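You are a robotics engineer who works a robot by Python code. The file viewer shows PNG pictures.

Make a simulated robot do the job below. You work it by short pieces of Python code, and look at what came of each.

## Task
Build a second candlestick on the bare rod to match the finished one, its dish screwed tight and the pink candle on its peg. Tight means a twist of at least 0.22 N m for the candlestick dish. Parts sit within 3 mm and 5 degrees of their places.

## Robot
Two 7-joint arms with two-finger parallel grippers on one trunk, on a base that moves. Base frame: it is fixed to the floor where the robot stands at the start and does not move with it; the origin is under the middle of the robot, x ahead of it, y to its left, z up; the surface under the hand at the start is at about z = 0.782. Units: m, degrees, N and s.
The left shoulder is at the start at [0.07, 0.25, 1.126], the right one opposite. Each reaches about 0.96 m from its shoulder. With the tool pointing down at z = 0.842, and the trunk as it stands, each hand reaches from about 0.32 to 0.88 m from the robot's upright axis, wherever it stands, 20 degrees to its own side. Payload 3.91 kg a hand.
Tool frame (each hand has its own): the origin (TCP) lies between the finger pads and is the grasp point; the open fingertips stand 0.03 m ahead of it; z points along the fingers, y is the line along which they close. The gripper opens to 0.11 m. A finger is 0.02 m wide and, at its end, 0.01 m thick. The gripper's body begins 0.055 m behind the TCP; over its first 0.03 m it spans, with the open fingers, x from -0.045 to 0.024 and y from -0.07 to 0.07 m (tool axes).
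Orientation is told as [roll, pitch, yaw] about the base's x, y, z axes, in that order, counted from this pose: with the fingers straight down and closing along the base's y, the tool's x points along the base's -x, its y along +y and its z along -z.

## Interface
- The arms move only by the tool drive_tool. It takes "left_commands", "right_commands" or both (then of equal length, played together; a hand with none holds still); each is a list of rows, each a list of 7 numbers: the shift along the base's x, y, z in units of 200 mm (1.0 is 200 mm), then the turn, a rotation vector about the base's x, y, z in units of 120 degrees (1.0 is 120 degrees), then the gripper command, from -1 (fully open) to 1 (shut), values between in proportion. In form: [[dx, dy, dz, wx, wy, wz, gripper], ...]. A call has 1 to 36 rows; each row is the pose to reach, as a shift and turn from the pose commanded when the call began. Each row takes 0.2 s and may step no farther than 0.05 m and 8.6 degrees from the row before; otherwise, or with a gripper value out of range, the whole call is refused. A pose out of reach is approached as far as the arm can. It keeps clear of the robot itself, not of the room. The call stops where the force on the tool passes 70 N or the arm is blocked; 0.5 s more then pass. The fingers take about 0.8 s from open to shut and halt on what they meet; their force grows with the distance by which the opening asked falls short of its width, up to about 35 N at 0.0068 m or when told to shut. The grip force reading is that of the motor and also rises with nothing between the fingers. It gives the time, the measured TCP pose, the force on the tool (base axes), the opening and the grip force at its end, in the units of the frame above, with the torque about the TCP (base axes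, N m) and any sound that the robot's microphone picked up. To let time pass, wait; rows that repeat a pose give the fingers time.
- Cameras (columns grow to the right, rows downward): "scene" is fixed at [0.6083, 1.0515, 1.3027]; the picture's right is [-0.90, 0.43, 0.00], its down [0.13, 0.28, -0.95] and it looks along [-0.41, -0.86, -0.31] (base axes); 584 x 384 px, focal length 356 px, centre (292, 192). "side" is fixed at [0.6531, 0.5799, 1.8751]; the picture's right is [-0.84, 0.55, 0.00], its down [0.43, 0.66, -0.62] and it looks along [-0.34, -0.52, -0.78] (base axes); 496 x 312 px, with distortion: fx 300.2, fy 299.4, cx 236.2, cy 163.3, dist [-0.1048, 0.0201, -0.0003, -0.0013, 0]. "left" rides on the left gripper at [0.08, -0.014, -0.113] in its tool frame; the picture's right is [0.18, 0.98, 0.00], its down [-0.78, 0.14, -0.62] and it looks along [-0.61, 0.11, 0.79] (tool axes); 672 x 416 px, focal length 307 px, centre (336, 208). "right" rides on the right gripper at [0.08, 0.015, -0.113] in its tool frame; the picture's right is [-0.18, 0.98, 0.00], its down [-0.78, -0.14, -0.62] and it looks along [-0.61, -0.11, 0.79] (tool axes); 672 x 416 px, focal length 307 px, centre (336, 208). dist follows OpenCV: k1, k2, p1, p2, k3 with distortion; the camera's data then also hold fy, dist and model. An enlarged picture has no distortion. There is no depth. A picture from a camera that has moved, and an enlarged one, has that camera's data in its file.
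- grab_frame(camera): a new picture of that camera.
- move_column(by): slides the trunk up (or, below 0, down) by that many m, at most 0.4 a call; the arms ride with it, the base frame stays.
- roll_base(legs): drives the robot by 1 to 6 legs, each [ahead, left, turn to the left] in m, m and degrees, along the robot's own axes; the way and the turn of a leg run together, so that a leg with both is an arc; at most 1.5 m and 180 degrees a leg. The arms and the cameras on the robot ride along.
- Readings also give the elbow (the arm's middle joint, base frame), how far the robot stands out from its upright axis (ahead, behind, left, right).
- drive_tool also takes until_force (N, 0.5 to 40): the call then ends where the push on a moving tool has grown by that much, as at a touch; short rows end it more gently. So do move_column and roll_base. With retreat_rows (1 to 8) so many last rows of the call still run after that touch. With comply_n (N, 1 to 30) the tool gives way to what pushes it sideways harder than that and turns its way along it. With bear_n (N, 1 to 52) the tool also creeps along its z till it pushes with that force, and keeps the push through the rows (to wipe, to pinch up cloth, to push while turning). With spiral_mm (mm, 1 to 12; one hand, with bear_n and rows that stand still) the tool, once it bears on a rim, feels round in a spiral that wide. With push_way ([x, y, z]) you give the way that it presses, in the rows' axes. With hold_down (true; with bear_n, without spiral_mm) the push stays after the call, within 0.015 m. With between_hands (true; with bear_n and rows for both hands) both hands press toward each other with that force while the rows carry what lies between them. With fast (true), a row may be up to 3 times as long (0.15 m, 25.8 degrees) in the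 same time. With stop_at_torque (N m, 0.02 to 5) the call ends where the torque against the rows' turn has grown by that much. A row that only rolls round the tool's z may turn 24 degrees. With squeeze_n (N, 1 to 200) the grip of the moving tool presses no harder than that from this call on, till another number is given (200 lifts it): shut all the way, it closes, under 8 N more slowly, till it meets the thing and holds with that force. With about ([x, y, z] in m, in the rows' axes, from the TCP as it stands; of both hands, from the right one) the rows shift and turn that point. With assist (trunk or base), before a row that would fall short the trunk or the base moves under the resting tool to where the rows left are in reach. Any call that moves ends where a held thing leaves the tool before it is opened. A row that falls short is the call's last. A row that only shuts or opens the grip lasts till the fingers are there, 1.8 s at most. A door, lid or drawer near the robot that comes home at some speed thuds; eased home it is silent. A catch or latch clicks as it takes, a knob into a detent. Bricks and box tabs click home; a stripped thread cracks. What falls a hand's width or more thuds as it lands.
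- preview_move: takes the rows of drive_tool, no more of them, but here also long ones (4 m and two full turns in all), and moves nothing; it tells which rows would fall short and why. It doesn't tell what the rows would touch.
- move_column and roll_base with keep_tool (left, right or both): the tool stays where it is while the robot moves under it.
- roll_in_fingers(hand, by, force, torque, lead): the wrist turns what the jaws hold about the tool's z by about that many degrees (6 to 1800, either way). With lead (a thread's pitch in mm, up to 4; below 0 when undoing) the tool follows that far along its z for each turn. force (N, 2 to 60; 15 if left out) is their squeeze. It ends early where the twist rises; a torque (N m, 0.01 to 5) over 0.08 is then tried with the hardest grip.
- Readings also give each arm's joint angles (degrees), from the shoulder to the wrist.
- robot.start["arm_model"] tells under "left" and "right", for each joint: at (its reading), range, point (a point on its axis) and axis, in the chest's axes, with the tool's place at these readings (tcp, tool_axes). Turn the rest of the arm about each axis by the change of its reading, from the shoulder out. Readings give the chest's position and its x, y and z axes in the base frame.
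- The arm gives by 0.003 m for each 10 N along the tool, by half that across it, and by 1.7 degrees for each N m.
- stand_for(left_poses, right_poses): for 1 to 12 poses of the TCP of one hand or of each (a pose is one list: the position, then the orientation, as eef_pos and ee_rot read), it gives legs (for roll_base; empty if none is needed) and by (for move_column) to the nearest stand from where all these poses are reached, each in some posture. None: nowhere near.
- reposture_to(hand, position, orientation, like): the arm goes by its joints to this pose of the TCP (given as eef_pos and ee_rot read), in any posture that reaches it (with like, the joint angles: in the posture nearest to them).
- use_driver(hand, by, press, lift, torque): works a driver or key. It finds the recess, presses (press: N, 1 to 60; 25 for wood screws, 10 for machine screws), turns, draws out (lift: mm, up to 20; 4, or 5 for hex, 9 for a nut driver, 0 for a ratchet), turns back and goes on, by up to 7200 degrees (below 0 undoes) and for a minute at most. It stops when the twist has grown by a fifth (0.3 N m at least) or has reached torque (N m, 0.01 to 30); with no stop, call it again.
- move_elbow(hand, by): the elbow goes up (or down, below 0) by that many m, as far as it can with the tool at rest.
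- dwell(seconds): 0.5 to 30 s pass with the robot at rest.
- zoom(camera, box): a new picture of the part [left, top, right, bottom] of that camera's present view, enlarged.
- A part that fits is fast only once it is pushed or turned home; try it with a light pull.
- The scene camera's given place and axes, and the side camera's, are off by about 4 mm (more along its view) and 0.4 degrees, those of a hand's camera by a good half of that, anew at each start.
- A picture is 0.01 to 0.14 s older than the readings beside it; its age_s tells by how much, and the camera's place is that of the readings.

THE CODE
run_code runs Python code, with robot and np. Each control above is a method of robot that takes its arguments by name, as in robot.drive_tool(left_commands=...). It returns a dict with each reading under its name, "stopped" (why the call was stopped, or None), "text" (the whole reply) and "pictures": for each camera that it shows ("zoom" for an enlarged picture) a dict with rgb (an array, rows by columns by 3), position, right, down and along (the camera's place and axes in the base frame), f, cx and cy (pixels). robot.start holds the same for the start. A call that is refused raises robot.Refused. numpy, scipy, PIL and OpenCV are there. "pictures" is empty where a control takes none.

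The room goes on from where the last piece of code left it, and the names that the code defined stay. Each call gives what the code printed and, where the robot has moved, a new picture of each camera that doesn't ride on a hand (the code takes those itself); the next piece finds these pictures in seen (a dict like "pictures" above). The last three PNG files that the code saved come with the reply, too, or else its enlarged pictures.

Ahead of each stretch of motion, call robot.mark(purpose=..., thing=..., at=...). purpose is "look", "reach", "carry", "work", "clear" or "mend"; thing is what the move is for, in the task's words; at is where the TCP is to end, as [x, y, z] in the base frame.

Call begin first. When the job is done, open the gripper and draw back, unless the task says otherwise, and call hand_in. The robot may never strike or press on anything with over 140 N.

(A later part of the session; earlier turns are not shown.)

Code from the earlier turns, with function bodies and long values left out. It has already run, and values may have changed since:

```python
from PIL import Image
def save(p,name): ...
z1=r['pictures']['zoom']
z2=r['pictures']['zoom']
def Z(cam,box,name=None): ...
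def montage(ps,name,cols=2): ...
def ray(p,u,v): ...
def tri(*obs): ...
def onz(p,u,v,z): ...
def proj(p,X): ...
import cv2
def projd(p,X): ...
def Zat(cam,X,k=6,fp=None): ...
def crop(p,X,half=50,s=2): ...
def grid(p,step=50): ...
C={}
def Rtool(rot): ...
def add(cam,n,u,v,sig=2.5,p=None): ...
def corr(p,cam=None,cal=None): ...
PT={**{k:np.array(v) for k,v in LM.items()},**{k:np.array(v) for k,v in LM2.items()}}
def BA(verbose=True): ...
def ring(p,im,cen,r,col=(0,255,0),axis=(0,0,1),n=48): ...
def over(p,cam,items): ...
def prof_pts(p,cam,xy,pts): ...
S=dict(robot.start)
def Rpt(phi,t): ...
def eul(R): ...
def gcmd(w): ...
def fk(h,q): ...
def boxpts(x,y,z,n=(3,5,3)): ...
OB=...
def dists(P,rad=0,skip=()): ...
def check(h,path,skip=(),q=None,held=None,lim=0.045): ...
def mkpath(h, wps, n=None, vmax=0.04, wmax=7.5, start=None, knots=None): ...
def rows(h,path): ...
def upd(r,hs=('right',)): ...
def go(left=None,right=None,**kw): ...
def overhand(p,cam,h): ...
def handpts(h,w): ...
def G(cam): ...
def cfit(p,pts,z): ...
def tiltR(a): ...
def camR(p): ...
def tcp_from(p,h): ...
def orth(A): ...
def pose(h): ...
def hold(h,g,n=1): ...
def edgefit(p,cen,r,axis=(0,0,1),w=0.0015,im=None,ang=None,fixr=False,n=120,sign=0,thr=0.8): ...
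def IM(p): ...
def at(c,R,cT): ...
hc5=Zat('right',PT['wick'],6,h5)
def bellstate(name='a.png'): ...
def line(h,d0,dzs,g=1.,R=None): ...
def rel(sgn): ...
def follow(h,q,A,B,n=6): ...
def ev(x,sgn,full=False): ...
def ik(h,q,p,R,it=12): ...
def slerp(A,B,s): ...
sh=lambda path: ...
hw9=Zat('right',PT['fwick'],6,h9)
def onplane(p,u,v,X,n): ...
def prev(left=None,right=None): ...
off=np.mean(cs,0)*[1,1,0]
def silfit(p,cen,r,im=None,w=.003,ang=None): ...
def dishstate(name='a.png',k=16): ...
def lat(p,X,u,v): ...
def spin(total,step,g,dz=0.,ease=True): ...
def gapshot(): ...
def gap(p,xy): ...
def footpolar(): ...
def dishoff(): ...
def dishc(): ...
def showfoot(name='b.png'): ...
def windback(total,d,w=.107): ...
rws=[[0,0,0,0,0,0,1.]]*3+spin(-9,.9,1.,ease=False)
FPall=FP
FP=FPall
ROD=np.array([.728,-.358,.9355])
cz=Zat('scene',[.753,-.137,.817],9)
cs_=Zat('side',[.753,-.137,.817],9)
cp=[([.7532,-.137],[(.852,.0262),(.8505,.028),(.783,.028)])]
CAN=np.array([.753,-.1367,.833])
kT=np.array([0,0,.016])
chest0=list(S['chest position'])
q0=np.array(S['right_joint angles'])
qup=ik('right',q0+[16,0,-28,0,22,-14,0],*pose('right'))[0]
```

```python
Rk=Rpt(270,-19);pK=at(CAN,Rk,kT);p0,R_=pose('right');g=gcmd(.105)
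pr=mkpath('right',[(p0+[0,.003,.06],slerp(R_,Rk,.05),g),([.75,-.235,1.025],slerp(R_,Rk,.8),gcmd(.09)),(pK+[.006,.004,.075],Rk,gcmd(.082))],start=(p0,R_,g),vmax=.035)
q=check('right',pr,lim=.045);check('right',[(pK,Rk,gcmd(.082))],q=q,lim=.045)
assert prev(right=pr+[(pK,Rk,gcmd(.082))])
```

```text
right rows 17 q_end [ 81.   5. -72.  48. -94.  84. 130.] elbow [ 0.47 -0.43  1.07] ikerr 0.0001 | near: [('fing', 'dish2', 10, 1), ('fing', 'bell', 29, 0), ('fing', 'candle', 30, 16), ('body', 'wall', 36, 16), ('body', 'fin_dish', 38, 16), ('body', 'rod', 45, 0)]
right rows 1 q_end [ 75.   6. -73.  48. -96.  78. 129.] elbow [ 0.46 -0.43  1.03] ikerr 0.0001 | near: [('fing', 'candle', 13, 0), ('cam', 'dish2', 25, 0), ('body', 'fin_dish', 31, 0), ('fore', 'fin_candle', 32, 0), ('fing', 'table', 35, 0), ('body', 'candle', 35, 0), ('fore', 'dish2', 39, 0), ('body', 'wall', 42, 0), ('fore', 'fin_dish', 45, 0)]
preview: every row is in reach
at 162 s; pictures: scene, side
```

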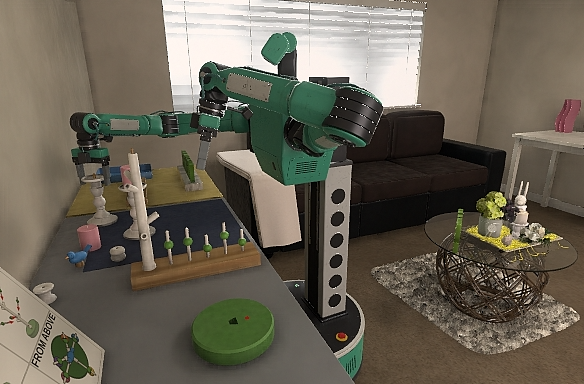

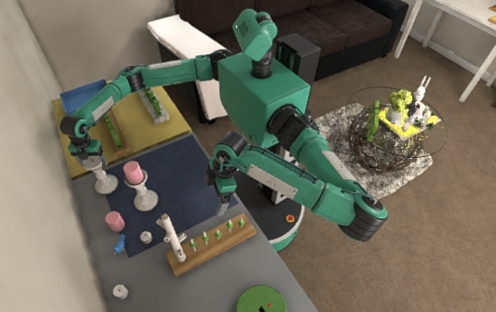

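```python
robot.mark(purpose='clear',thing='candlestick dish',at=(p0+[0,0,.06]).tolist())
go(right=hold('right',g))
robot.mark(purpose='reach',thing='pink candle',at=pK.tolist())
go(right=pr)
check('right',mkpath('right',[(pK,Rk,gcmd(.082))],n=6),lim=.045)
h=G('right');hz=Zat('right',CAN,2,h);cp=[(CAN,[(.8525,.0262),(.851,.028),(.783,.028)])]
pz=Zat('scene',ROD+[0,0,.015],16);ps=Zat('side',ROD+[0,0,.015],12)
montage([over(hz,'right',cp),Zat('side',[.69,-.24,.95],3),grid(pz),grid(ps)],'a.png')
```

```text
t 162.9 stopped: None {'left_mean force': [-0.45, -0.2, 0.22], 'right_mean force': [-0.29, -0.21, 0.55], "right joints allow a turn about the tool's z of": [10.0, -330.0]}
right eef_pos=[0.7275, -0.3562, 0.9569] ee_rot=[-0.8, -0.2, 58.0] force=[-0.7, 0.5, -0.6] wrist_torque=[-0.01, -0.02, -0.03] grip_width=0.1054 grasp_force=0.0 joint angles=[84.7, 28.2, -76.5, 70.2, -99.0, 98.0, 162.8] elbow=[0.4315, -0.5833, 1.0943]
t 166.7 stopped: None {"right joints allow a turn about the tool's z of": [40.0, -300.0]}
right eef_pos=[0.7584, -0.1368, 0.9253] ee_rot=[0.2, -19.1, 90.1] force=[0.8, -0.5, 0.1] wrist_torque=[0.02, 0.0, -0.02] grip_width=0.0837 grasp_force=0.2 joint angles=[81.1, 5.6, -72.2, 49.6, -93.5, 84.0, 131.4] elbow=[0.4676, -0.4308, 1.0724]
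right rows 6 q_end [ 75.   6. -74.  49. -95.  78. 129.] elbow [ 0.46 -0.43  1.03] ikerr 0.0002 | near: [('fing', 'candle', 11, 2), ('cam', 'dish2', 25, 5), ('body', 'fin_dish', 31, 5), ('fore', 'fin_candle', 32, 5), ('fing', 'table', 35, 5), ('body', 'candle', 35, 5), ('body', 'wall', 37, 0), ('fore', 'dish2', 39, 5)]
at 167 s; pictures: scene, side, a.png
```

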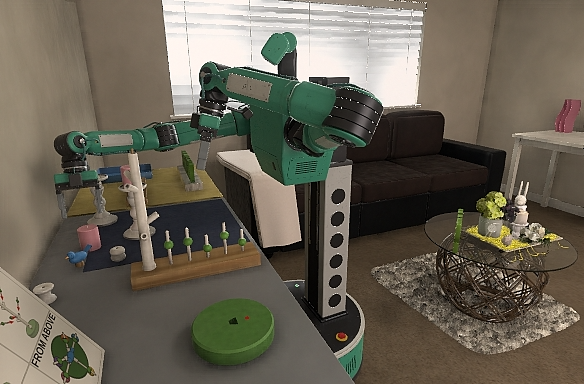

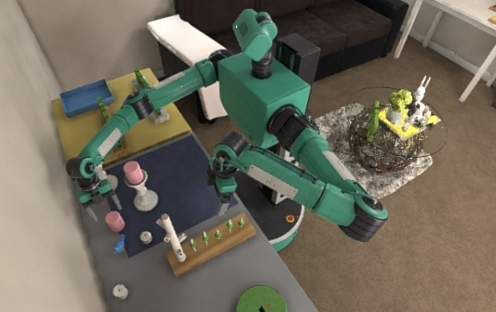

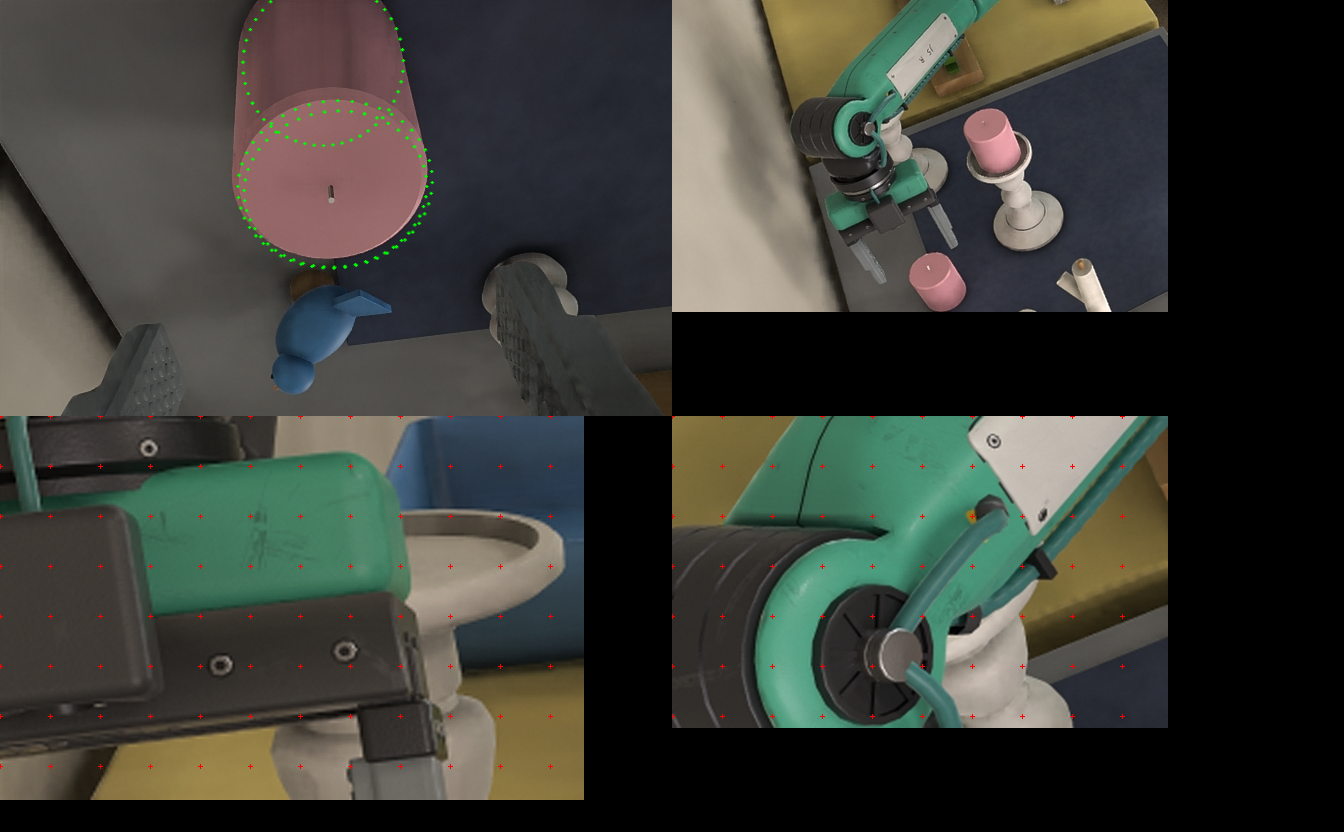

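```python
wk=onz(corr(hz),331,186,.8525);print(wk)
CAN[:2]=(CAN[:2]+wk[:2])/2;pK=at(CAN,Rk,kT+off)
go(right=mkpath('right',[(pK,Rk,gcmd(.08))],n=6))
h=G('right');hz=Zat('right',CAN-[0,0,.012],1.6,h);im=IM(hz);p0,R_=pose('right')
cb=edgefit(hz,[*CAN[:2],.7825],.028,w=.005,fixr=True,ang=np.r_[15:165:3],im=im,sign=0);o=R_.T@(np.array([*cb[0][:2],CAN[2]])-p0)-off;print(cb,o);ims=[im]
if abs(o[1])<.003 and abs(o[0])<.005 and cb[2]>25:
    go(right=hold('right',1.),squeeze_n=12)
    h=G('right');hz=Zat('right',CAN-[0,0,.012],1.6,h);im=IM(hz);p0,R_=pose('right')
    cb=edgefit(hz,cb[0],.028,w=.003,fixr=True,ang=np.r_[15:165:3],im=im);print(cb,R_.T@(np.array([*cb[0][:2],CAN[2]])-p0)-off);ims+=[grid({'rgb':im})]
montage(ims+[Zat('scene',CAN,8),Zat('side',[.69,-.24,.92],3)],'a.png')
```

```text
[ 0.7536 -0.141   0.8525]
t 168.3 stopped: None {"right joints allow a turn about the tool's z of": [40.0, -300.0]}
right eef_pos=[0.755, -0.1436, 0.8496] ee_rot=[0.3, -19.1, 90.1] force=[0.6, 0.7, -0.7] wrist_torque=[0.03, 0.0, -0.03] grip_width=0.0805 grasp_force=0.0 joint angles=[75.7, 6.2, -74.2, 49.2, -95.3, 78.8, 129.3] elbow=[0.4591, -0.4325, 1.0295]
(array([ 0.75381687, -0.13818529,  0.7825    ]), 0.028, 50) [-0.00038756  0.00031667  0.01680137]
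t 170.5 stopped: None {'left_mean force': [0.06, 0.18, 0.13], 'right_mean force': [-0.27, 0.18, 0.16], "right joints allow a turn about the tool's z of": [40.0, -300.0]}
right eef_pos=[0.7545, -0.1434, 0.8496] ee_rot=[-0.1, -19.2, 90.2] force=[-1.0, 0.1, 0.1] wrist_torque=[-0.04, 0.06, -0.03] grip_width=0.0557 grasp_force=10.2 joint angles=[75.6, 6.4, -74.2, 49.6, -95.4, 78.5, 129.4] elbow=[0.4584, -0.4374, 1.0297]
(array([ 0.75491735, -0.13756507,  0.7825    ]), 0.028, 50) [-6.40814705e-04 -9.69558308e-05  1.78110786e-02]
at 171 s; pictures: scene, side, a.png
```

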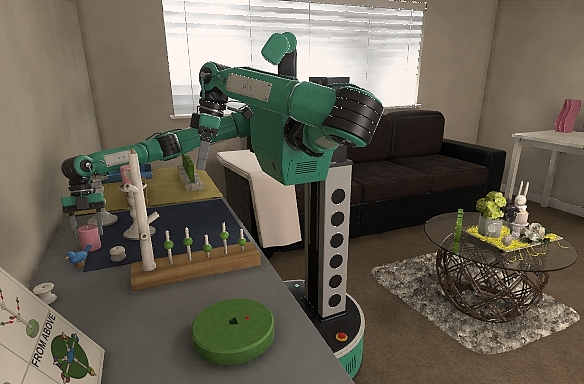

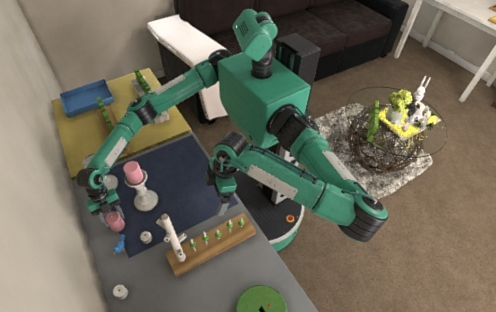

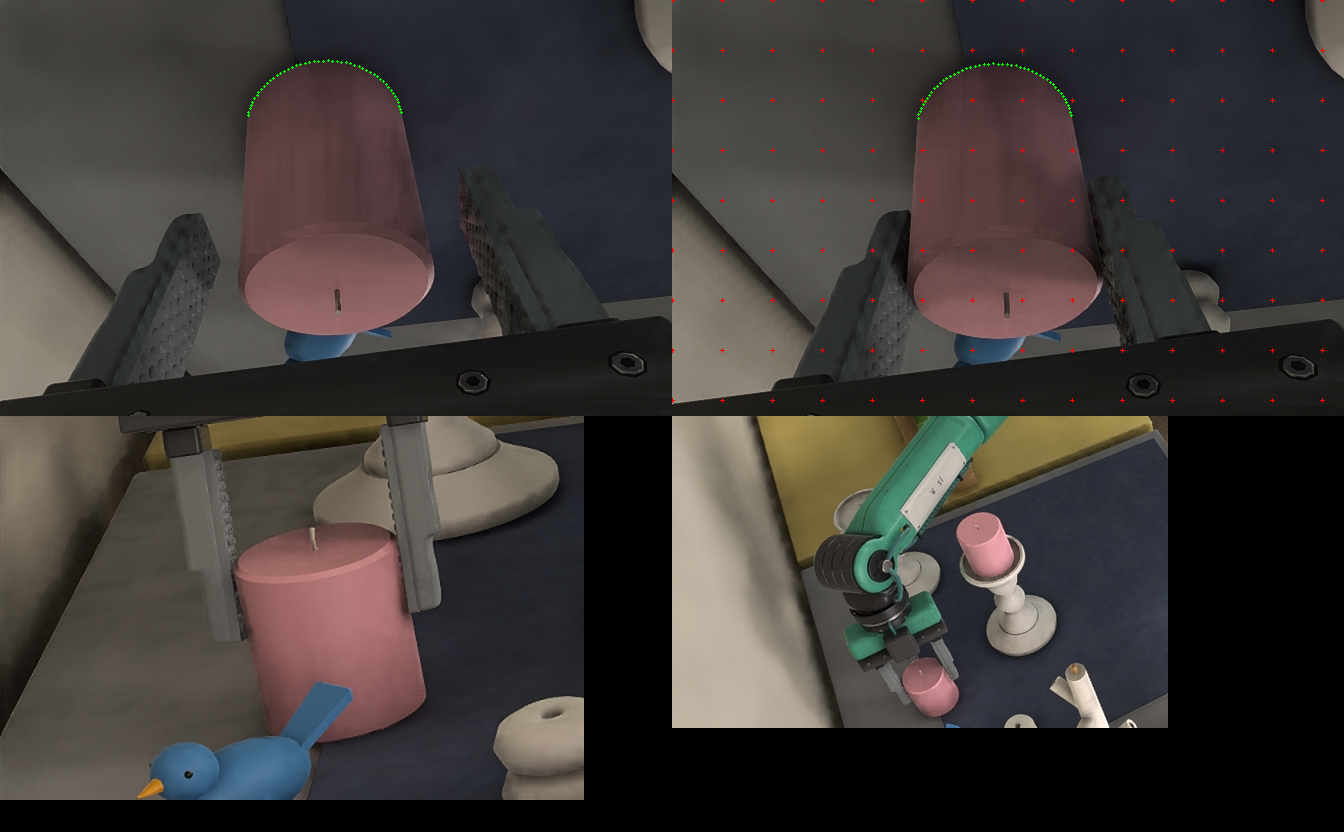

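```python
p0,R_=pose('right');botT=R_.T@(cb[0]-p0);upT=R_.T@np.array([0,0,1.])
print('wick',onz(corr(hz),1006-672,295,.8525),cb[0])
PEG=np.array([.728,-.3575,.9695])
pr=mkpath('right',[(p0+[.005,.002,.10],R_,1),(at([.748,-.22,.995],R_,botT),R_,1),(at(PEG+[.003,.03,.016],R_,botT),R_,1)],vmax=.033)
check('right',pr,skip=['candle'],held=(botT+upT*.01,.03));assert prev(right=pr)
robot.mark(purpose='carry',thing='pink candle onto the peg',at=at([*PEG[:2],.9515],R_,botT).tolist())
go(right=pr,squeeze_n=25);OB.pop('candle')
h=G('right');p0,R_=pose('right');hz=Zat('right',PEG,3,h);im=IM(hz)
cb=edgefit(hz,p0+R_@botT,.028,w=.002,fixr=True,ang=np.r_[15:165:3],im=im);print(cb,R_.T@(cb[0]-p0)-botT)
pz=Zat('scene',PEG+[0,0,.01],12);ps=Zat('side',PEG,10)
montage([h,grid({'rgb':im}),grid(pz),grid(ps)],'a.png')
```

```text
wick [ 0.7548 -0.1377  0.8525] [ 0.75491735 -0.13756507  0.7825    ]
right rows 17 q_end [ 87.  28. -66.  66. -86.  97. 128.] elbow [ 0.43 -0.58  1.11] ikerr 0.0001 | near: [('held', 'table', -16, 0), ('held', 'rod', 6, 16), ('held', 'dish2', 8, 16), ('cam', 'dish2', 23, 0), ('body', 'fin_dish', 33, 0), ('fore', 'fin_candle', 34, 0), ('body', 'wall', 36, 5), ('fing', 'table', 40, 0), ('held', 'bell', 40, 16), ('fore', 'dish2', 41, 0)]
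preview: every row is in reach
t 174.3 stopped: None {"right joints allow a turn about the tool's z of": [40.0, -300.0]}
right eef_pos=[0.7315, -0.3346, 1.052] ee_rot=[0.0, -19.1, 90.2] force=[-0.3, -0.5, -1.9] wrist_torque=[-0.06, 0.03, -0.03] grip_width=0.0554 grasp_force=23.9 joint angles=[86.5, 28.4, -65.3, 66.9, -86.9, 98.0, 129.2] elbow=[0.4322, -0.5845, 1.1108]
(array([ 0.73019839, -0.32818632,  0.98407434]), 0.028, 48) [-1.37535024e-04  1.73742553e-05  4.78659622e-05]
at 174 s; pictures: scene, side, a.png
```

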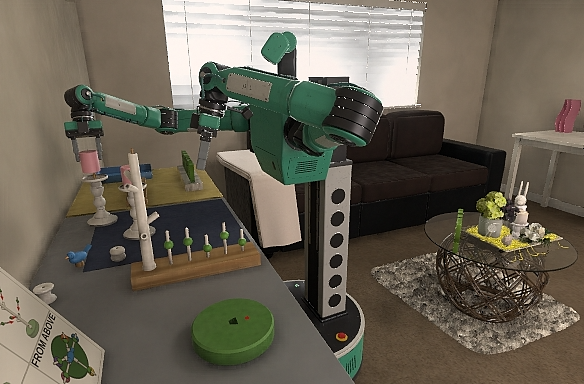

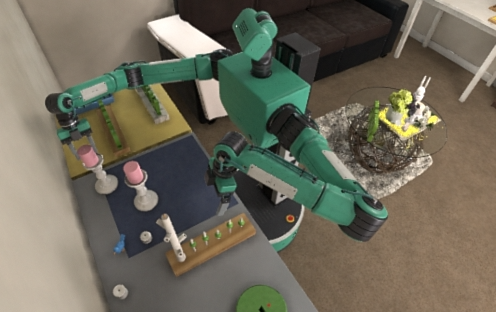

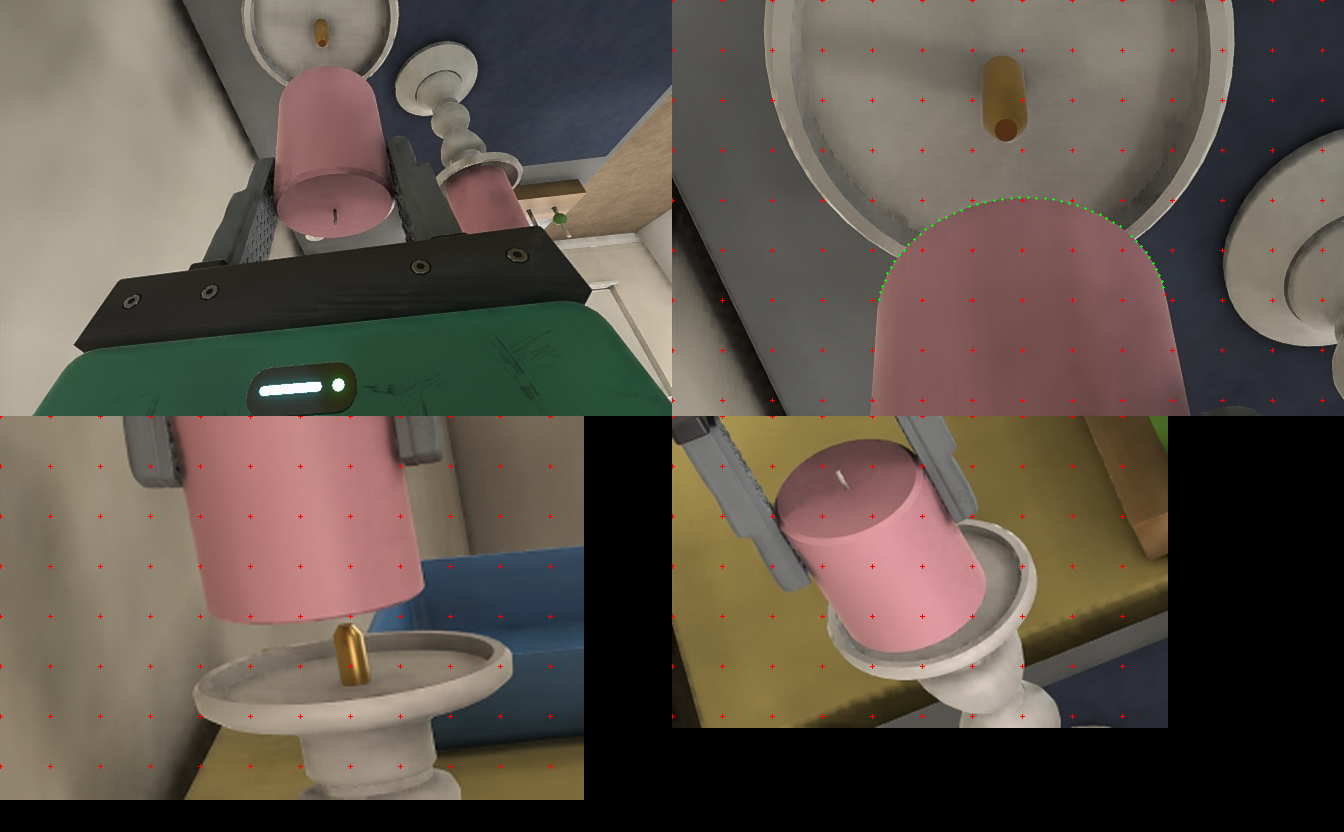

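```python
pg,e1=tri((corr(hz),1006-672,130),(corr(pz),347,209));cbt,e2=tri((corr(hz),*proj(corr(hz),cb[0])),(corr(pz),316.5,183));print(pg,e1,cbt,e2)
d=pg-cbt;print(d);botT2=R_.T@(cbt-p0)
assert np.linalg.norm(d[:2]-[-.003,-.03])<.006
go(right=mkpath('right',[(p0+[d[0]*.85,d[1]*.85,-.003],R_,1),(p0+[d[0],d[1],d[2]+.005],R_,1)],n=5))
def candlestate():
    h=G('right');p0,R_=pose('right');hz=Zat('right',p0+R_@botT,2.5,h);im=IM(hz)
    cb=edgefit(hz,p0+R_@botT2,.028,w=.002,fixr=True,ang=np.r_[15:165:3],im=im)
    ri=edgefit(hz,[*cb[0][:2],cb[0][2]-gapz],.038,w=.002,fixr=False,ang=np.r_[-10:190:3],im=im,sign=1);print(cb,ri,(ri[0]-cb[0]).round(4))
    pz=Zat('scene',PEG+[0,0,.005],12);montage([im,grid(pz),Zat('side',PEG,10)],'a.png');return cb,ri
gapz=.005+.0131
cb,ri=candlestate()
```

```text
[ 0.7261 -0.3595  0.9692] [0.4, 0.4] [ 0.7299 -0.3289  0.985 ] [0.2, 0.2]
[-0.0038 -0.0306 -0.0158]
t 175.6 stopped: None {"right joints allow a turn about the tool's z of": [40.0, -290.0]}
right eef_pos=[0.7266, -0.3647, 1.0424] ee_rot=[0.0, -19.2, 90.2] force=[-0.3, -0.2, -1.6] wrist_torque=[-0.02, -0.01, -0.03] grip_width=0.0554 grasp_force=23.8 joint angles=[85.3, 31.8, -65.0, 68.6, -86.6, 97.9, 127.3] elbow=[0.4204, -0.6092, 1.105]
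(array([ 0.72561961, -0.35937086,  0.97501075]), 0.028, 50) (array([ 0.72655302, -0.35959797,  0.95691075]), np.float64(0.03789314271605981), 58) [ 0.0009 -0.0002 -0.0181]
at 176 s; pictures: scene, side, a.png
```

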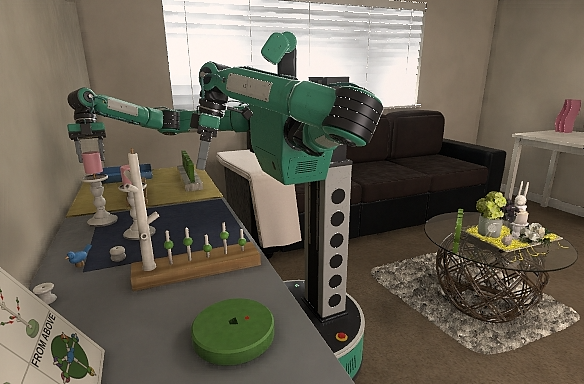

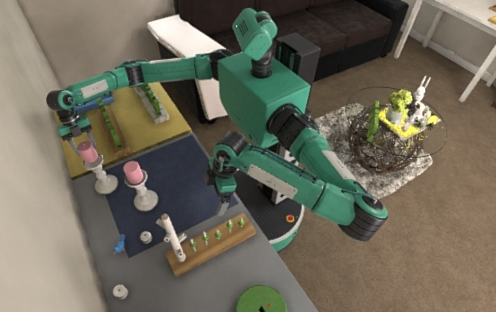

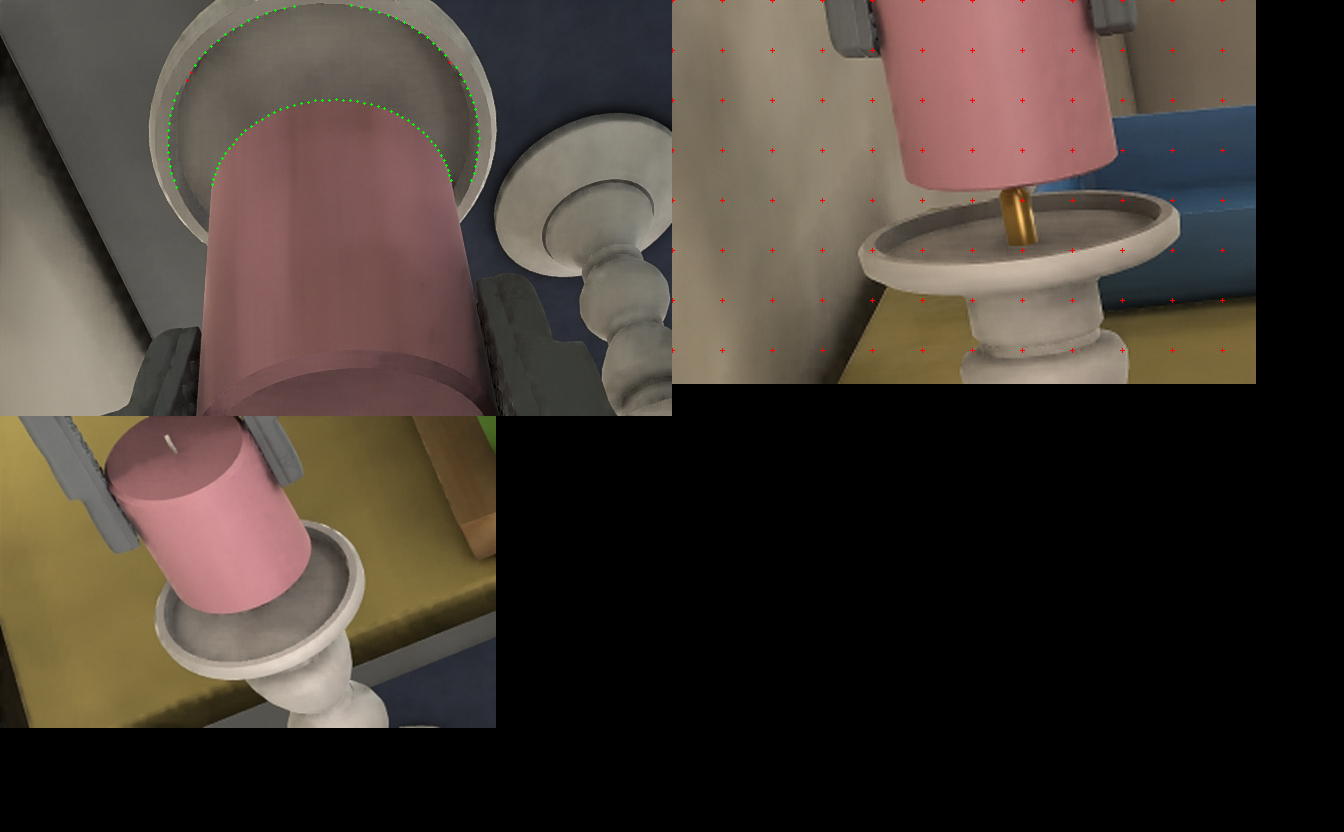

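```python
zb0=(pose('right')[0][2]+S['right_eef_pos'][2])/2
go(right=line('right',[.0008,-.0002],[-.002,-.005,-.008,-.011,-.014,-.017,-.0195,-.0215,-.023,-.024,-.025,-.026,-.027,-.028]),until_force=6)
print('down',zb0-(pose('right')[0][2]+S['right_eef_pos'][2])/2)
gapz=-.004;cb,ri=candlestate()
```

```text
t 178.9 stopped: stopped in row 14 (right hand): the force on the tool changed by as much as was asked; the commanded pose now lies on the row's line, as far along as the tool got {"right joints allow a turn about the tool's z of": [40.0, -290.0], 'stopped in row 14 (right hand)': "the force on the tool changed by as much as was asked; the commanded pose now lies on the row's line, as far along as the tool got"}
right eef_pos=[0.7263, -0.3654, 1.018] ee_rot=[-0.1, -19.1, 90.2] force=[0.8, 0.0, 0.3] wrist_torque=[-0.01, 0.0, 0.03] grip_width=0.0554 grasp_force=23.7 joint angles=[83.5, 32.3, -65.5, 69.3, -87.3, 96.1, 126.8] elbow=[0.4169, -0.6098, 1.0948]
down 0.023854115131607845
(array([ 0.72655536, -0.35931641,  0.95169743]), 0.028, 47) (array([ 0.72696978, -0.35890424,  0.95569743]), np.float64(0.03810732761062298), 66) [0.0004 0.0004 0.004 ]
at 179 s; pictures: scene, side, a.png
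```

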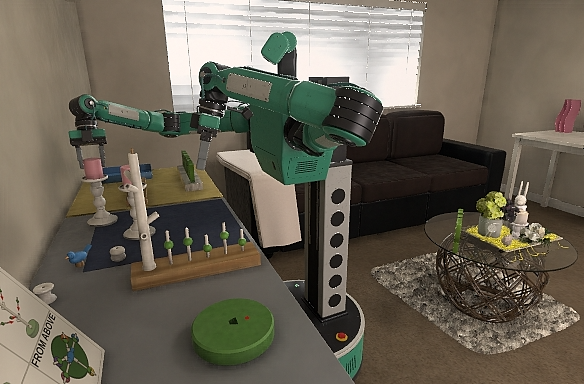

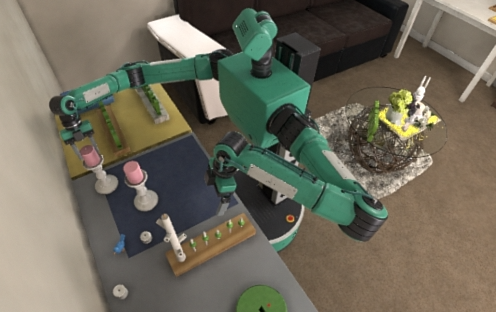

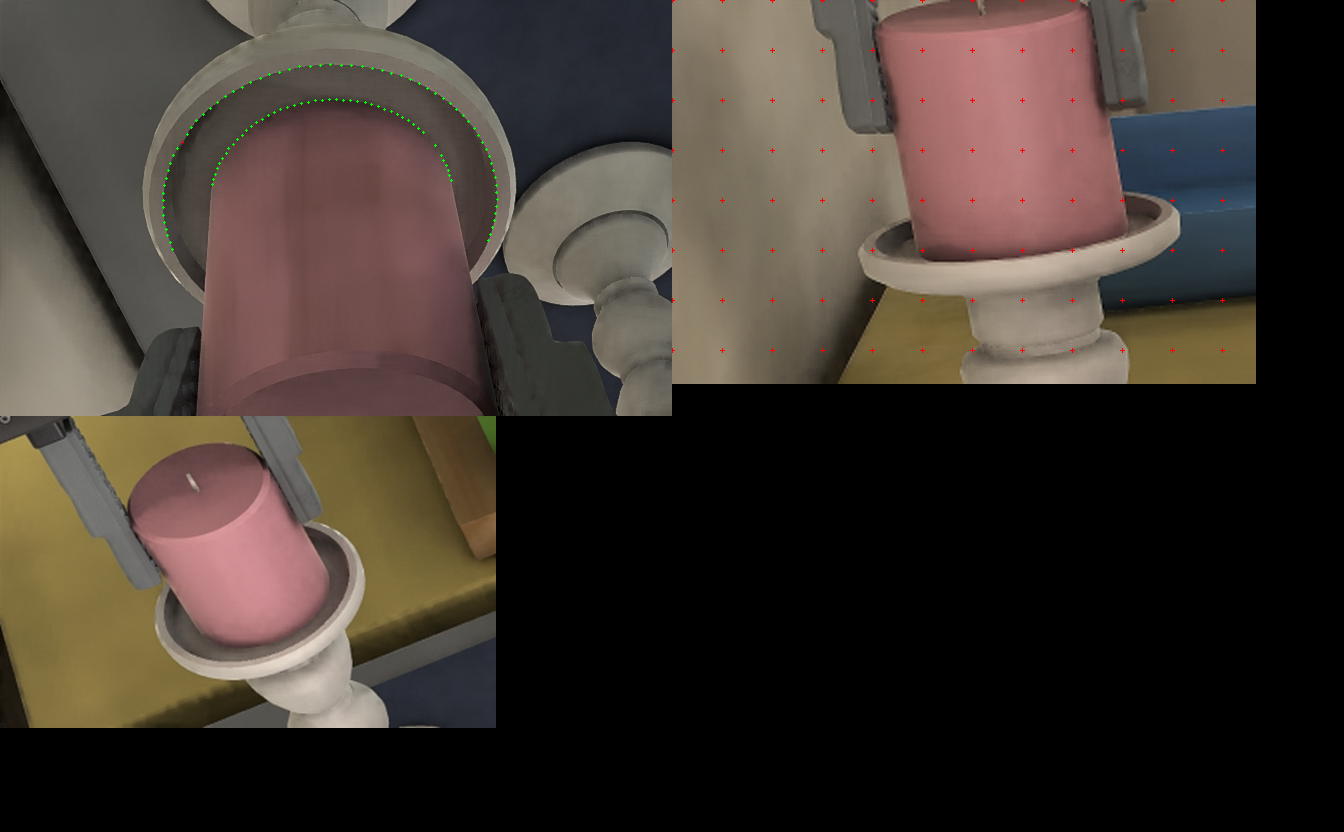

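```python
k0=Zat('scene',[.7265,-.359,.99],9)
robot.mark(purpose='work',thing='pink candle, press it home on its peg',at=pose('right')[0].tolist())
go(right=line('right',[0,0],[-.002,-.004,-.005,-.006,-.007]),until_force=13)
k1=Zat('scene',[.7265,-.359,.99],9);k2=Zat('side',[.7265,-.359,1.02],16);k3=Zat('side',PT['fwick'],16)
a_=IM(k0).astype(np.float32)[60:130,215:345].mean(2);b_=IM(k1).astype(np.float32)[60:130,215:345].mean(2)
print('shift of the candle top, px',cv2.findTransformECC(a_,b_,np.eye(2,3,dtype=np.float32),cv2.MOTION_TRANSLATION)[1][:,2])
montage([grid(k0),grid(k1),grid(k2),grid(k3)],'a.png')
```

```text
t 180.1 stopped: None {"right joints allow a turn about the tool's z of": [40.0, -290.0]}
right eef_pos=[0.7263, -0.3653, 1.0179] ee_rot=[-0.1, -19.1, 90.2] force=[0.5, 1.3, 11.5] wrist_torque=[-0.15, 0.12, -0.01] grip_width=0.0554 grasp_force=23.7 joint angles=[83.4, 32.1, -65.6, 68.9, -87.4, 96.1, 126.6] elbow=[0.4171, -0.6071, 1.094]
shift of the candle top, px [-0.04558299  0.21513173]
at 180 s; pictures: scene, side, a.png
```

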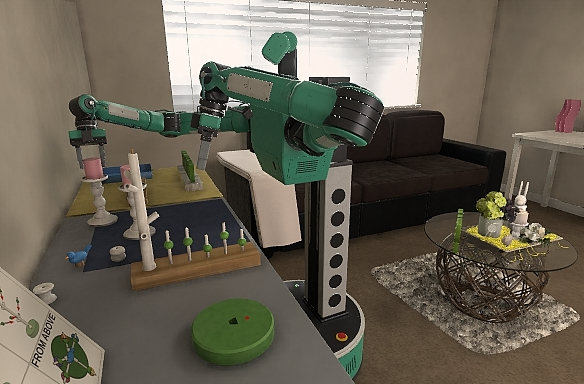

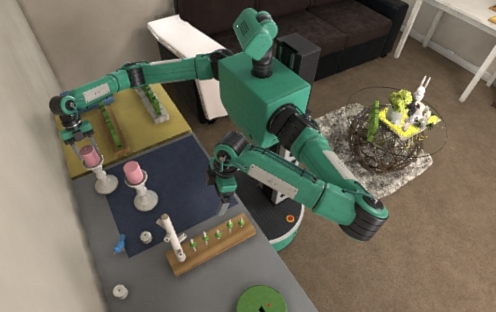

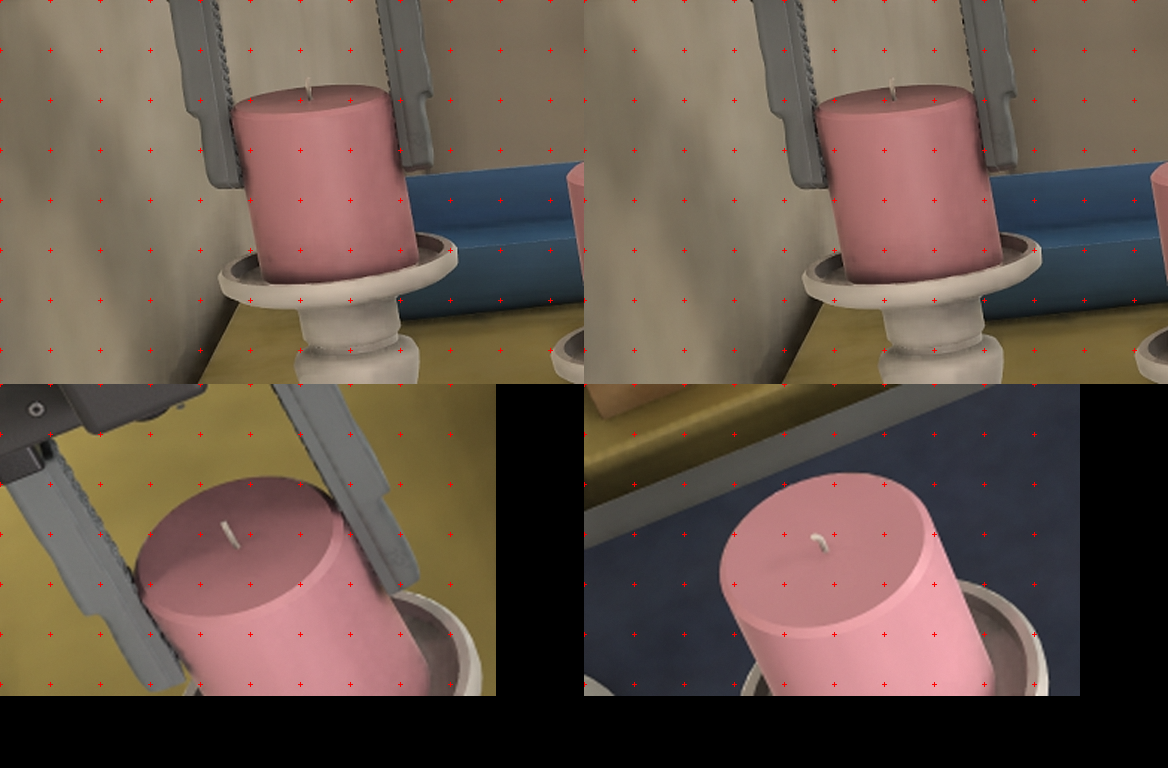

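```python
print('new',tri((corr(k1),894-584,100),(corr(k2),237,546-384)))
k4=Zat('scene',[.665,-.27,.99],6.5)
pf=[(1.0217,.0262),(1.0200,.028),(.9563,.038),(.9533,.0425),(.9242,.0165)]
im=over(k4,'scene',[(PT['fwick'],pf),([.7264,-.3594],pf)]);Image.fromarray(im).resize((1168,768),Image.BICUBIC).save('a.png')
print('model',tri((corr(k3),826-584,550-384),(corr(hw9),323,210),(corr(C['left','fwick']),110,85)))
```

```text
new (array([ 0.7258, -0.3601,  1.021 ]), [0.2, 0.2])
model (array([ 0.6083, -0.1838,  1.0219]), [0.3, 0.3, 0.1])
at 180 s; pictures: a.png
```

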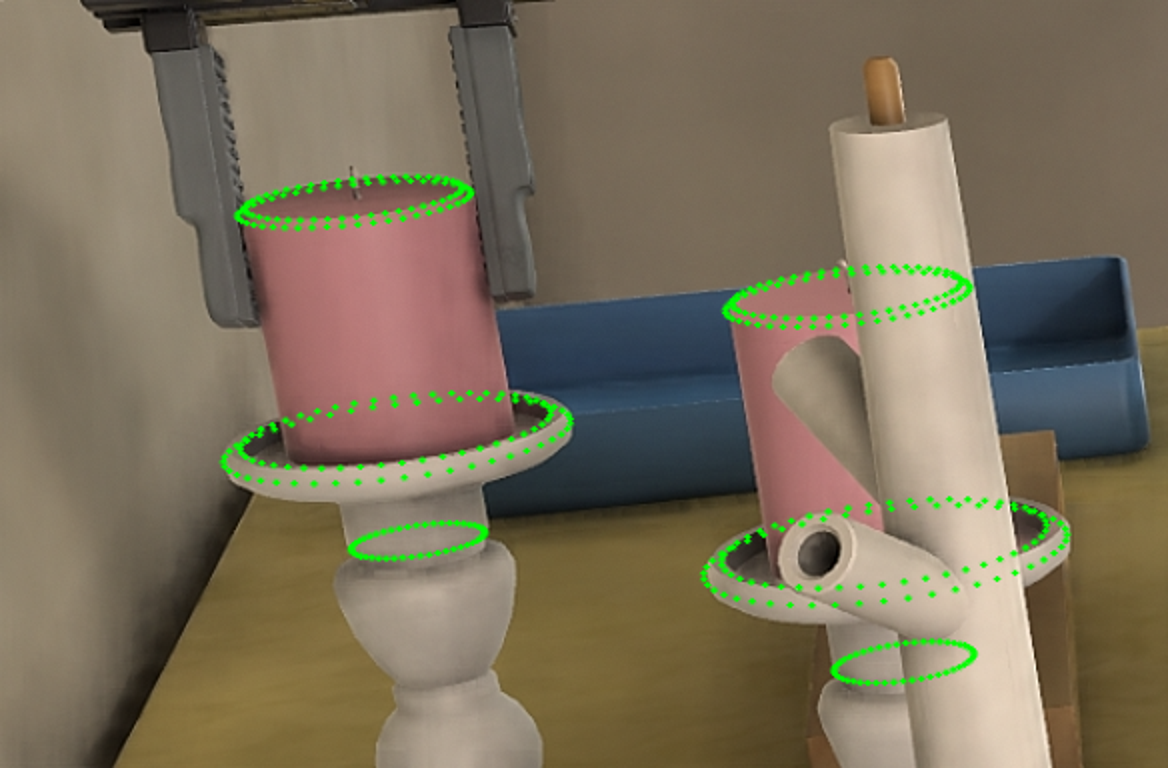

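```python
OB['candle2']=(np.array([.7264,-.3594]),.028,.95,1.032)
p0,R_=pose('right');p1=p0+[0,0,.0055];g=gcmd(.095);pE=np.array([.60,-.43,1.14])
pr=[(p1,R_,1.),(p1,R_,g)]+mkpath('right',[(p1+[0,-.012,.055],R_,-.9),(pE,R_,-1)],start=(p1,R_,g),vmax=.035)
check('right',pr[1:]);assert prev(right=pr)
robot.mark(purpose='clear',thing='pink candle on the finished second candlestick',at=pE.tolist())
go(right=pr)
f1=Zat('scene',[.68,-.28,.90],3.6);f2=Zat('side',[.68,-.28,.88],4.2);f3=Z('side',[80,140,240,260]);f4=Z('scene',[50,140,260,300])
montage([f1,f2,G('right'),G('left')],'a.png');montage([z1,f3,z2,f4],'b.png')
```

```text
right rows 11 q_end [ 89.  48. -58.  90. -76. 107. 138.] elbow [ 0.35 -0.69  1.13] ikerr 0.0001 | near: [('fing', 'candle2', 19, 0), ('fing', 'dish2', 34, 0), ('body', 'candle2', 40, 0)]
preview: every row is in reach
t 183.1 stopped: None {"right joints allow a turn about the tool's z of": [30.0, -310.0]}
right eef_pos=[0.6015, -0.4294, 1.1338] ee_rot=[-0.2, -18.8, 90.3] force=[0.3, -0.5, -0.5] wrist_torque=[0.0, -0.02, -0.02] grip_width=0.1075 grasp_force=0.1 joint angles=[91.7, 49.2, -63.3, 91.7, -74.0, 104.1, 138.1] elbow=[0.3452, -0.7022, 1.142]
at 183 s; pictures: scene, side, a.png, b.png
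```

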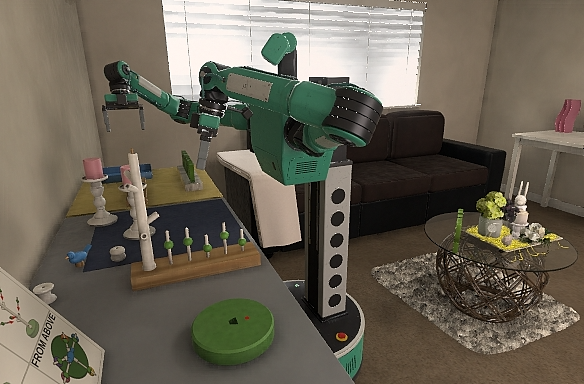

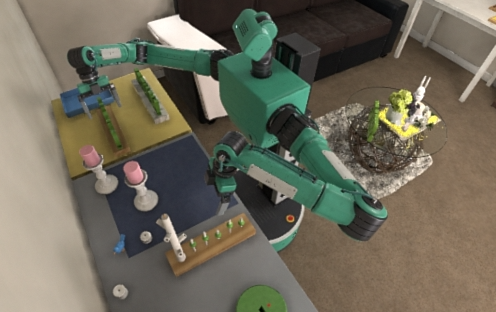

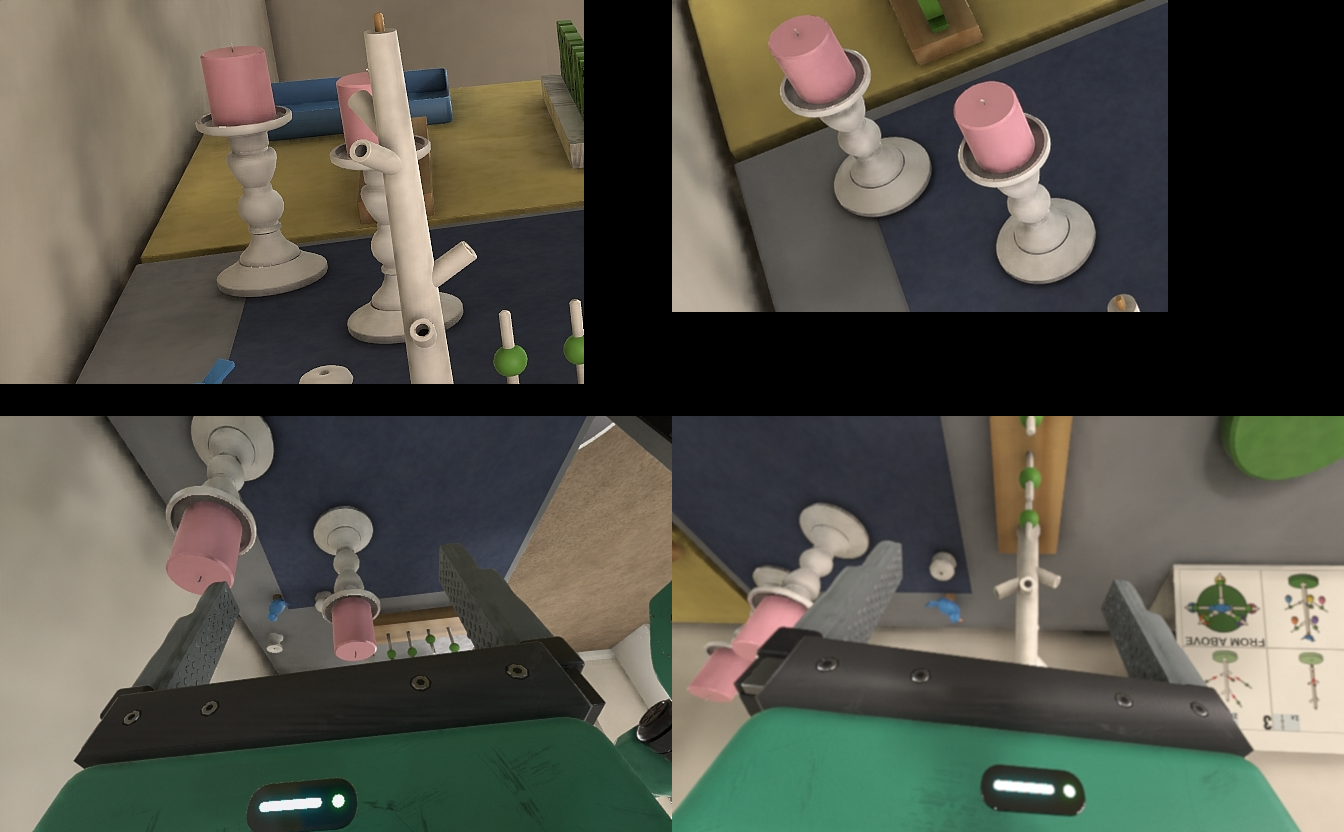

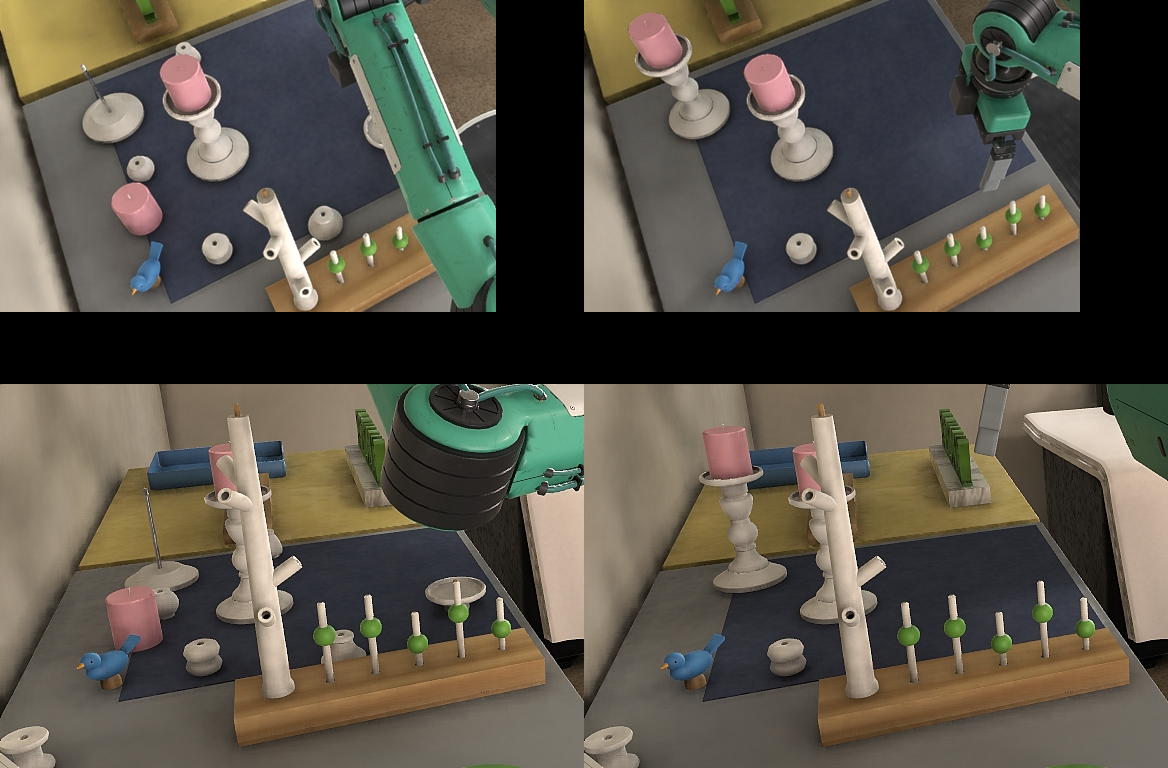

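Request:
hand_in()

```text
Handed in.
```

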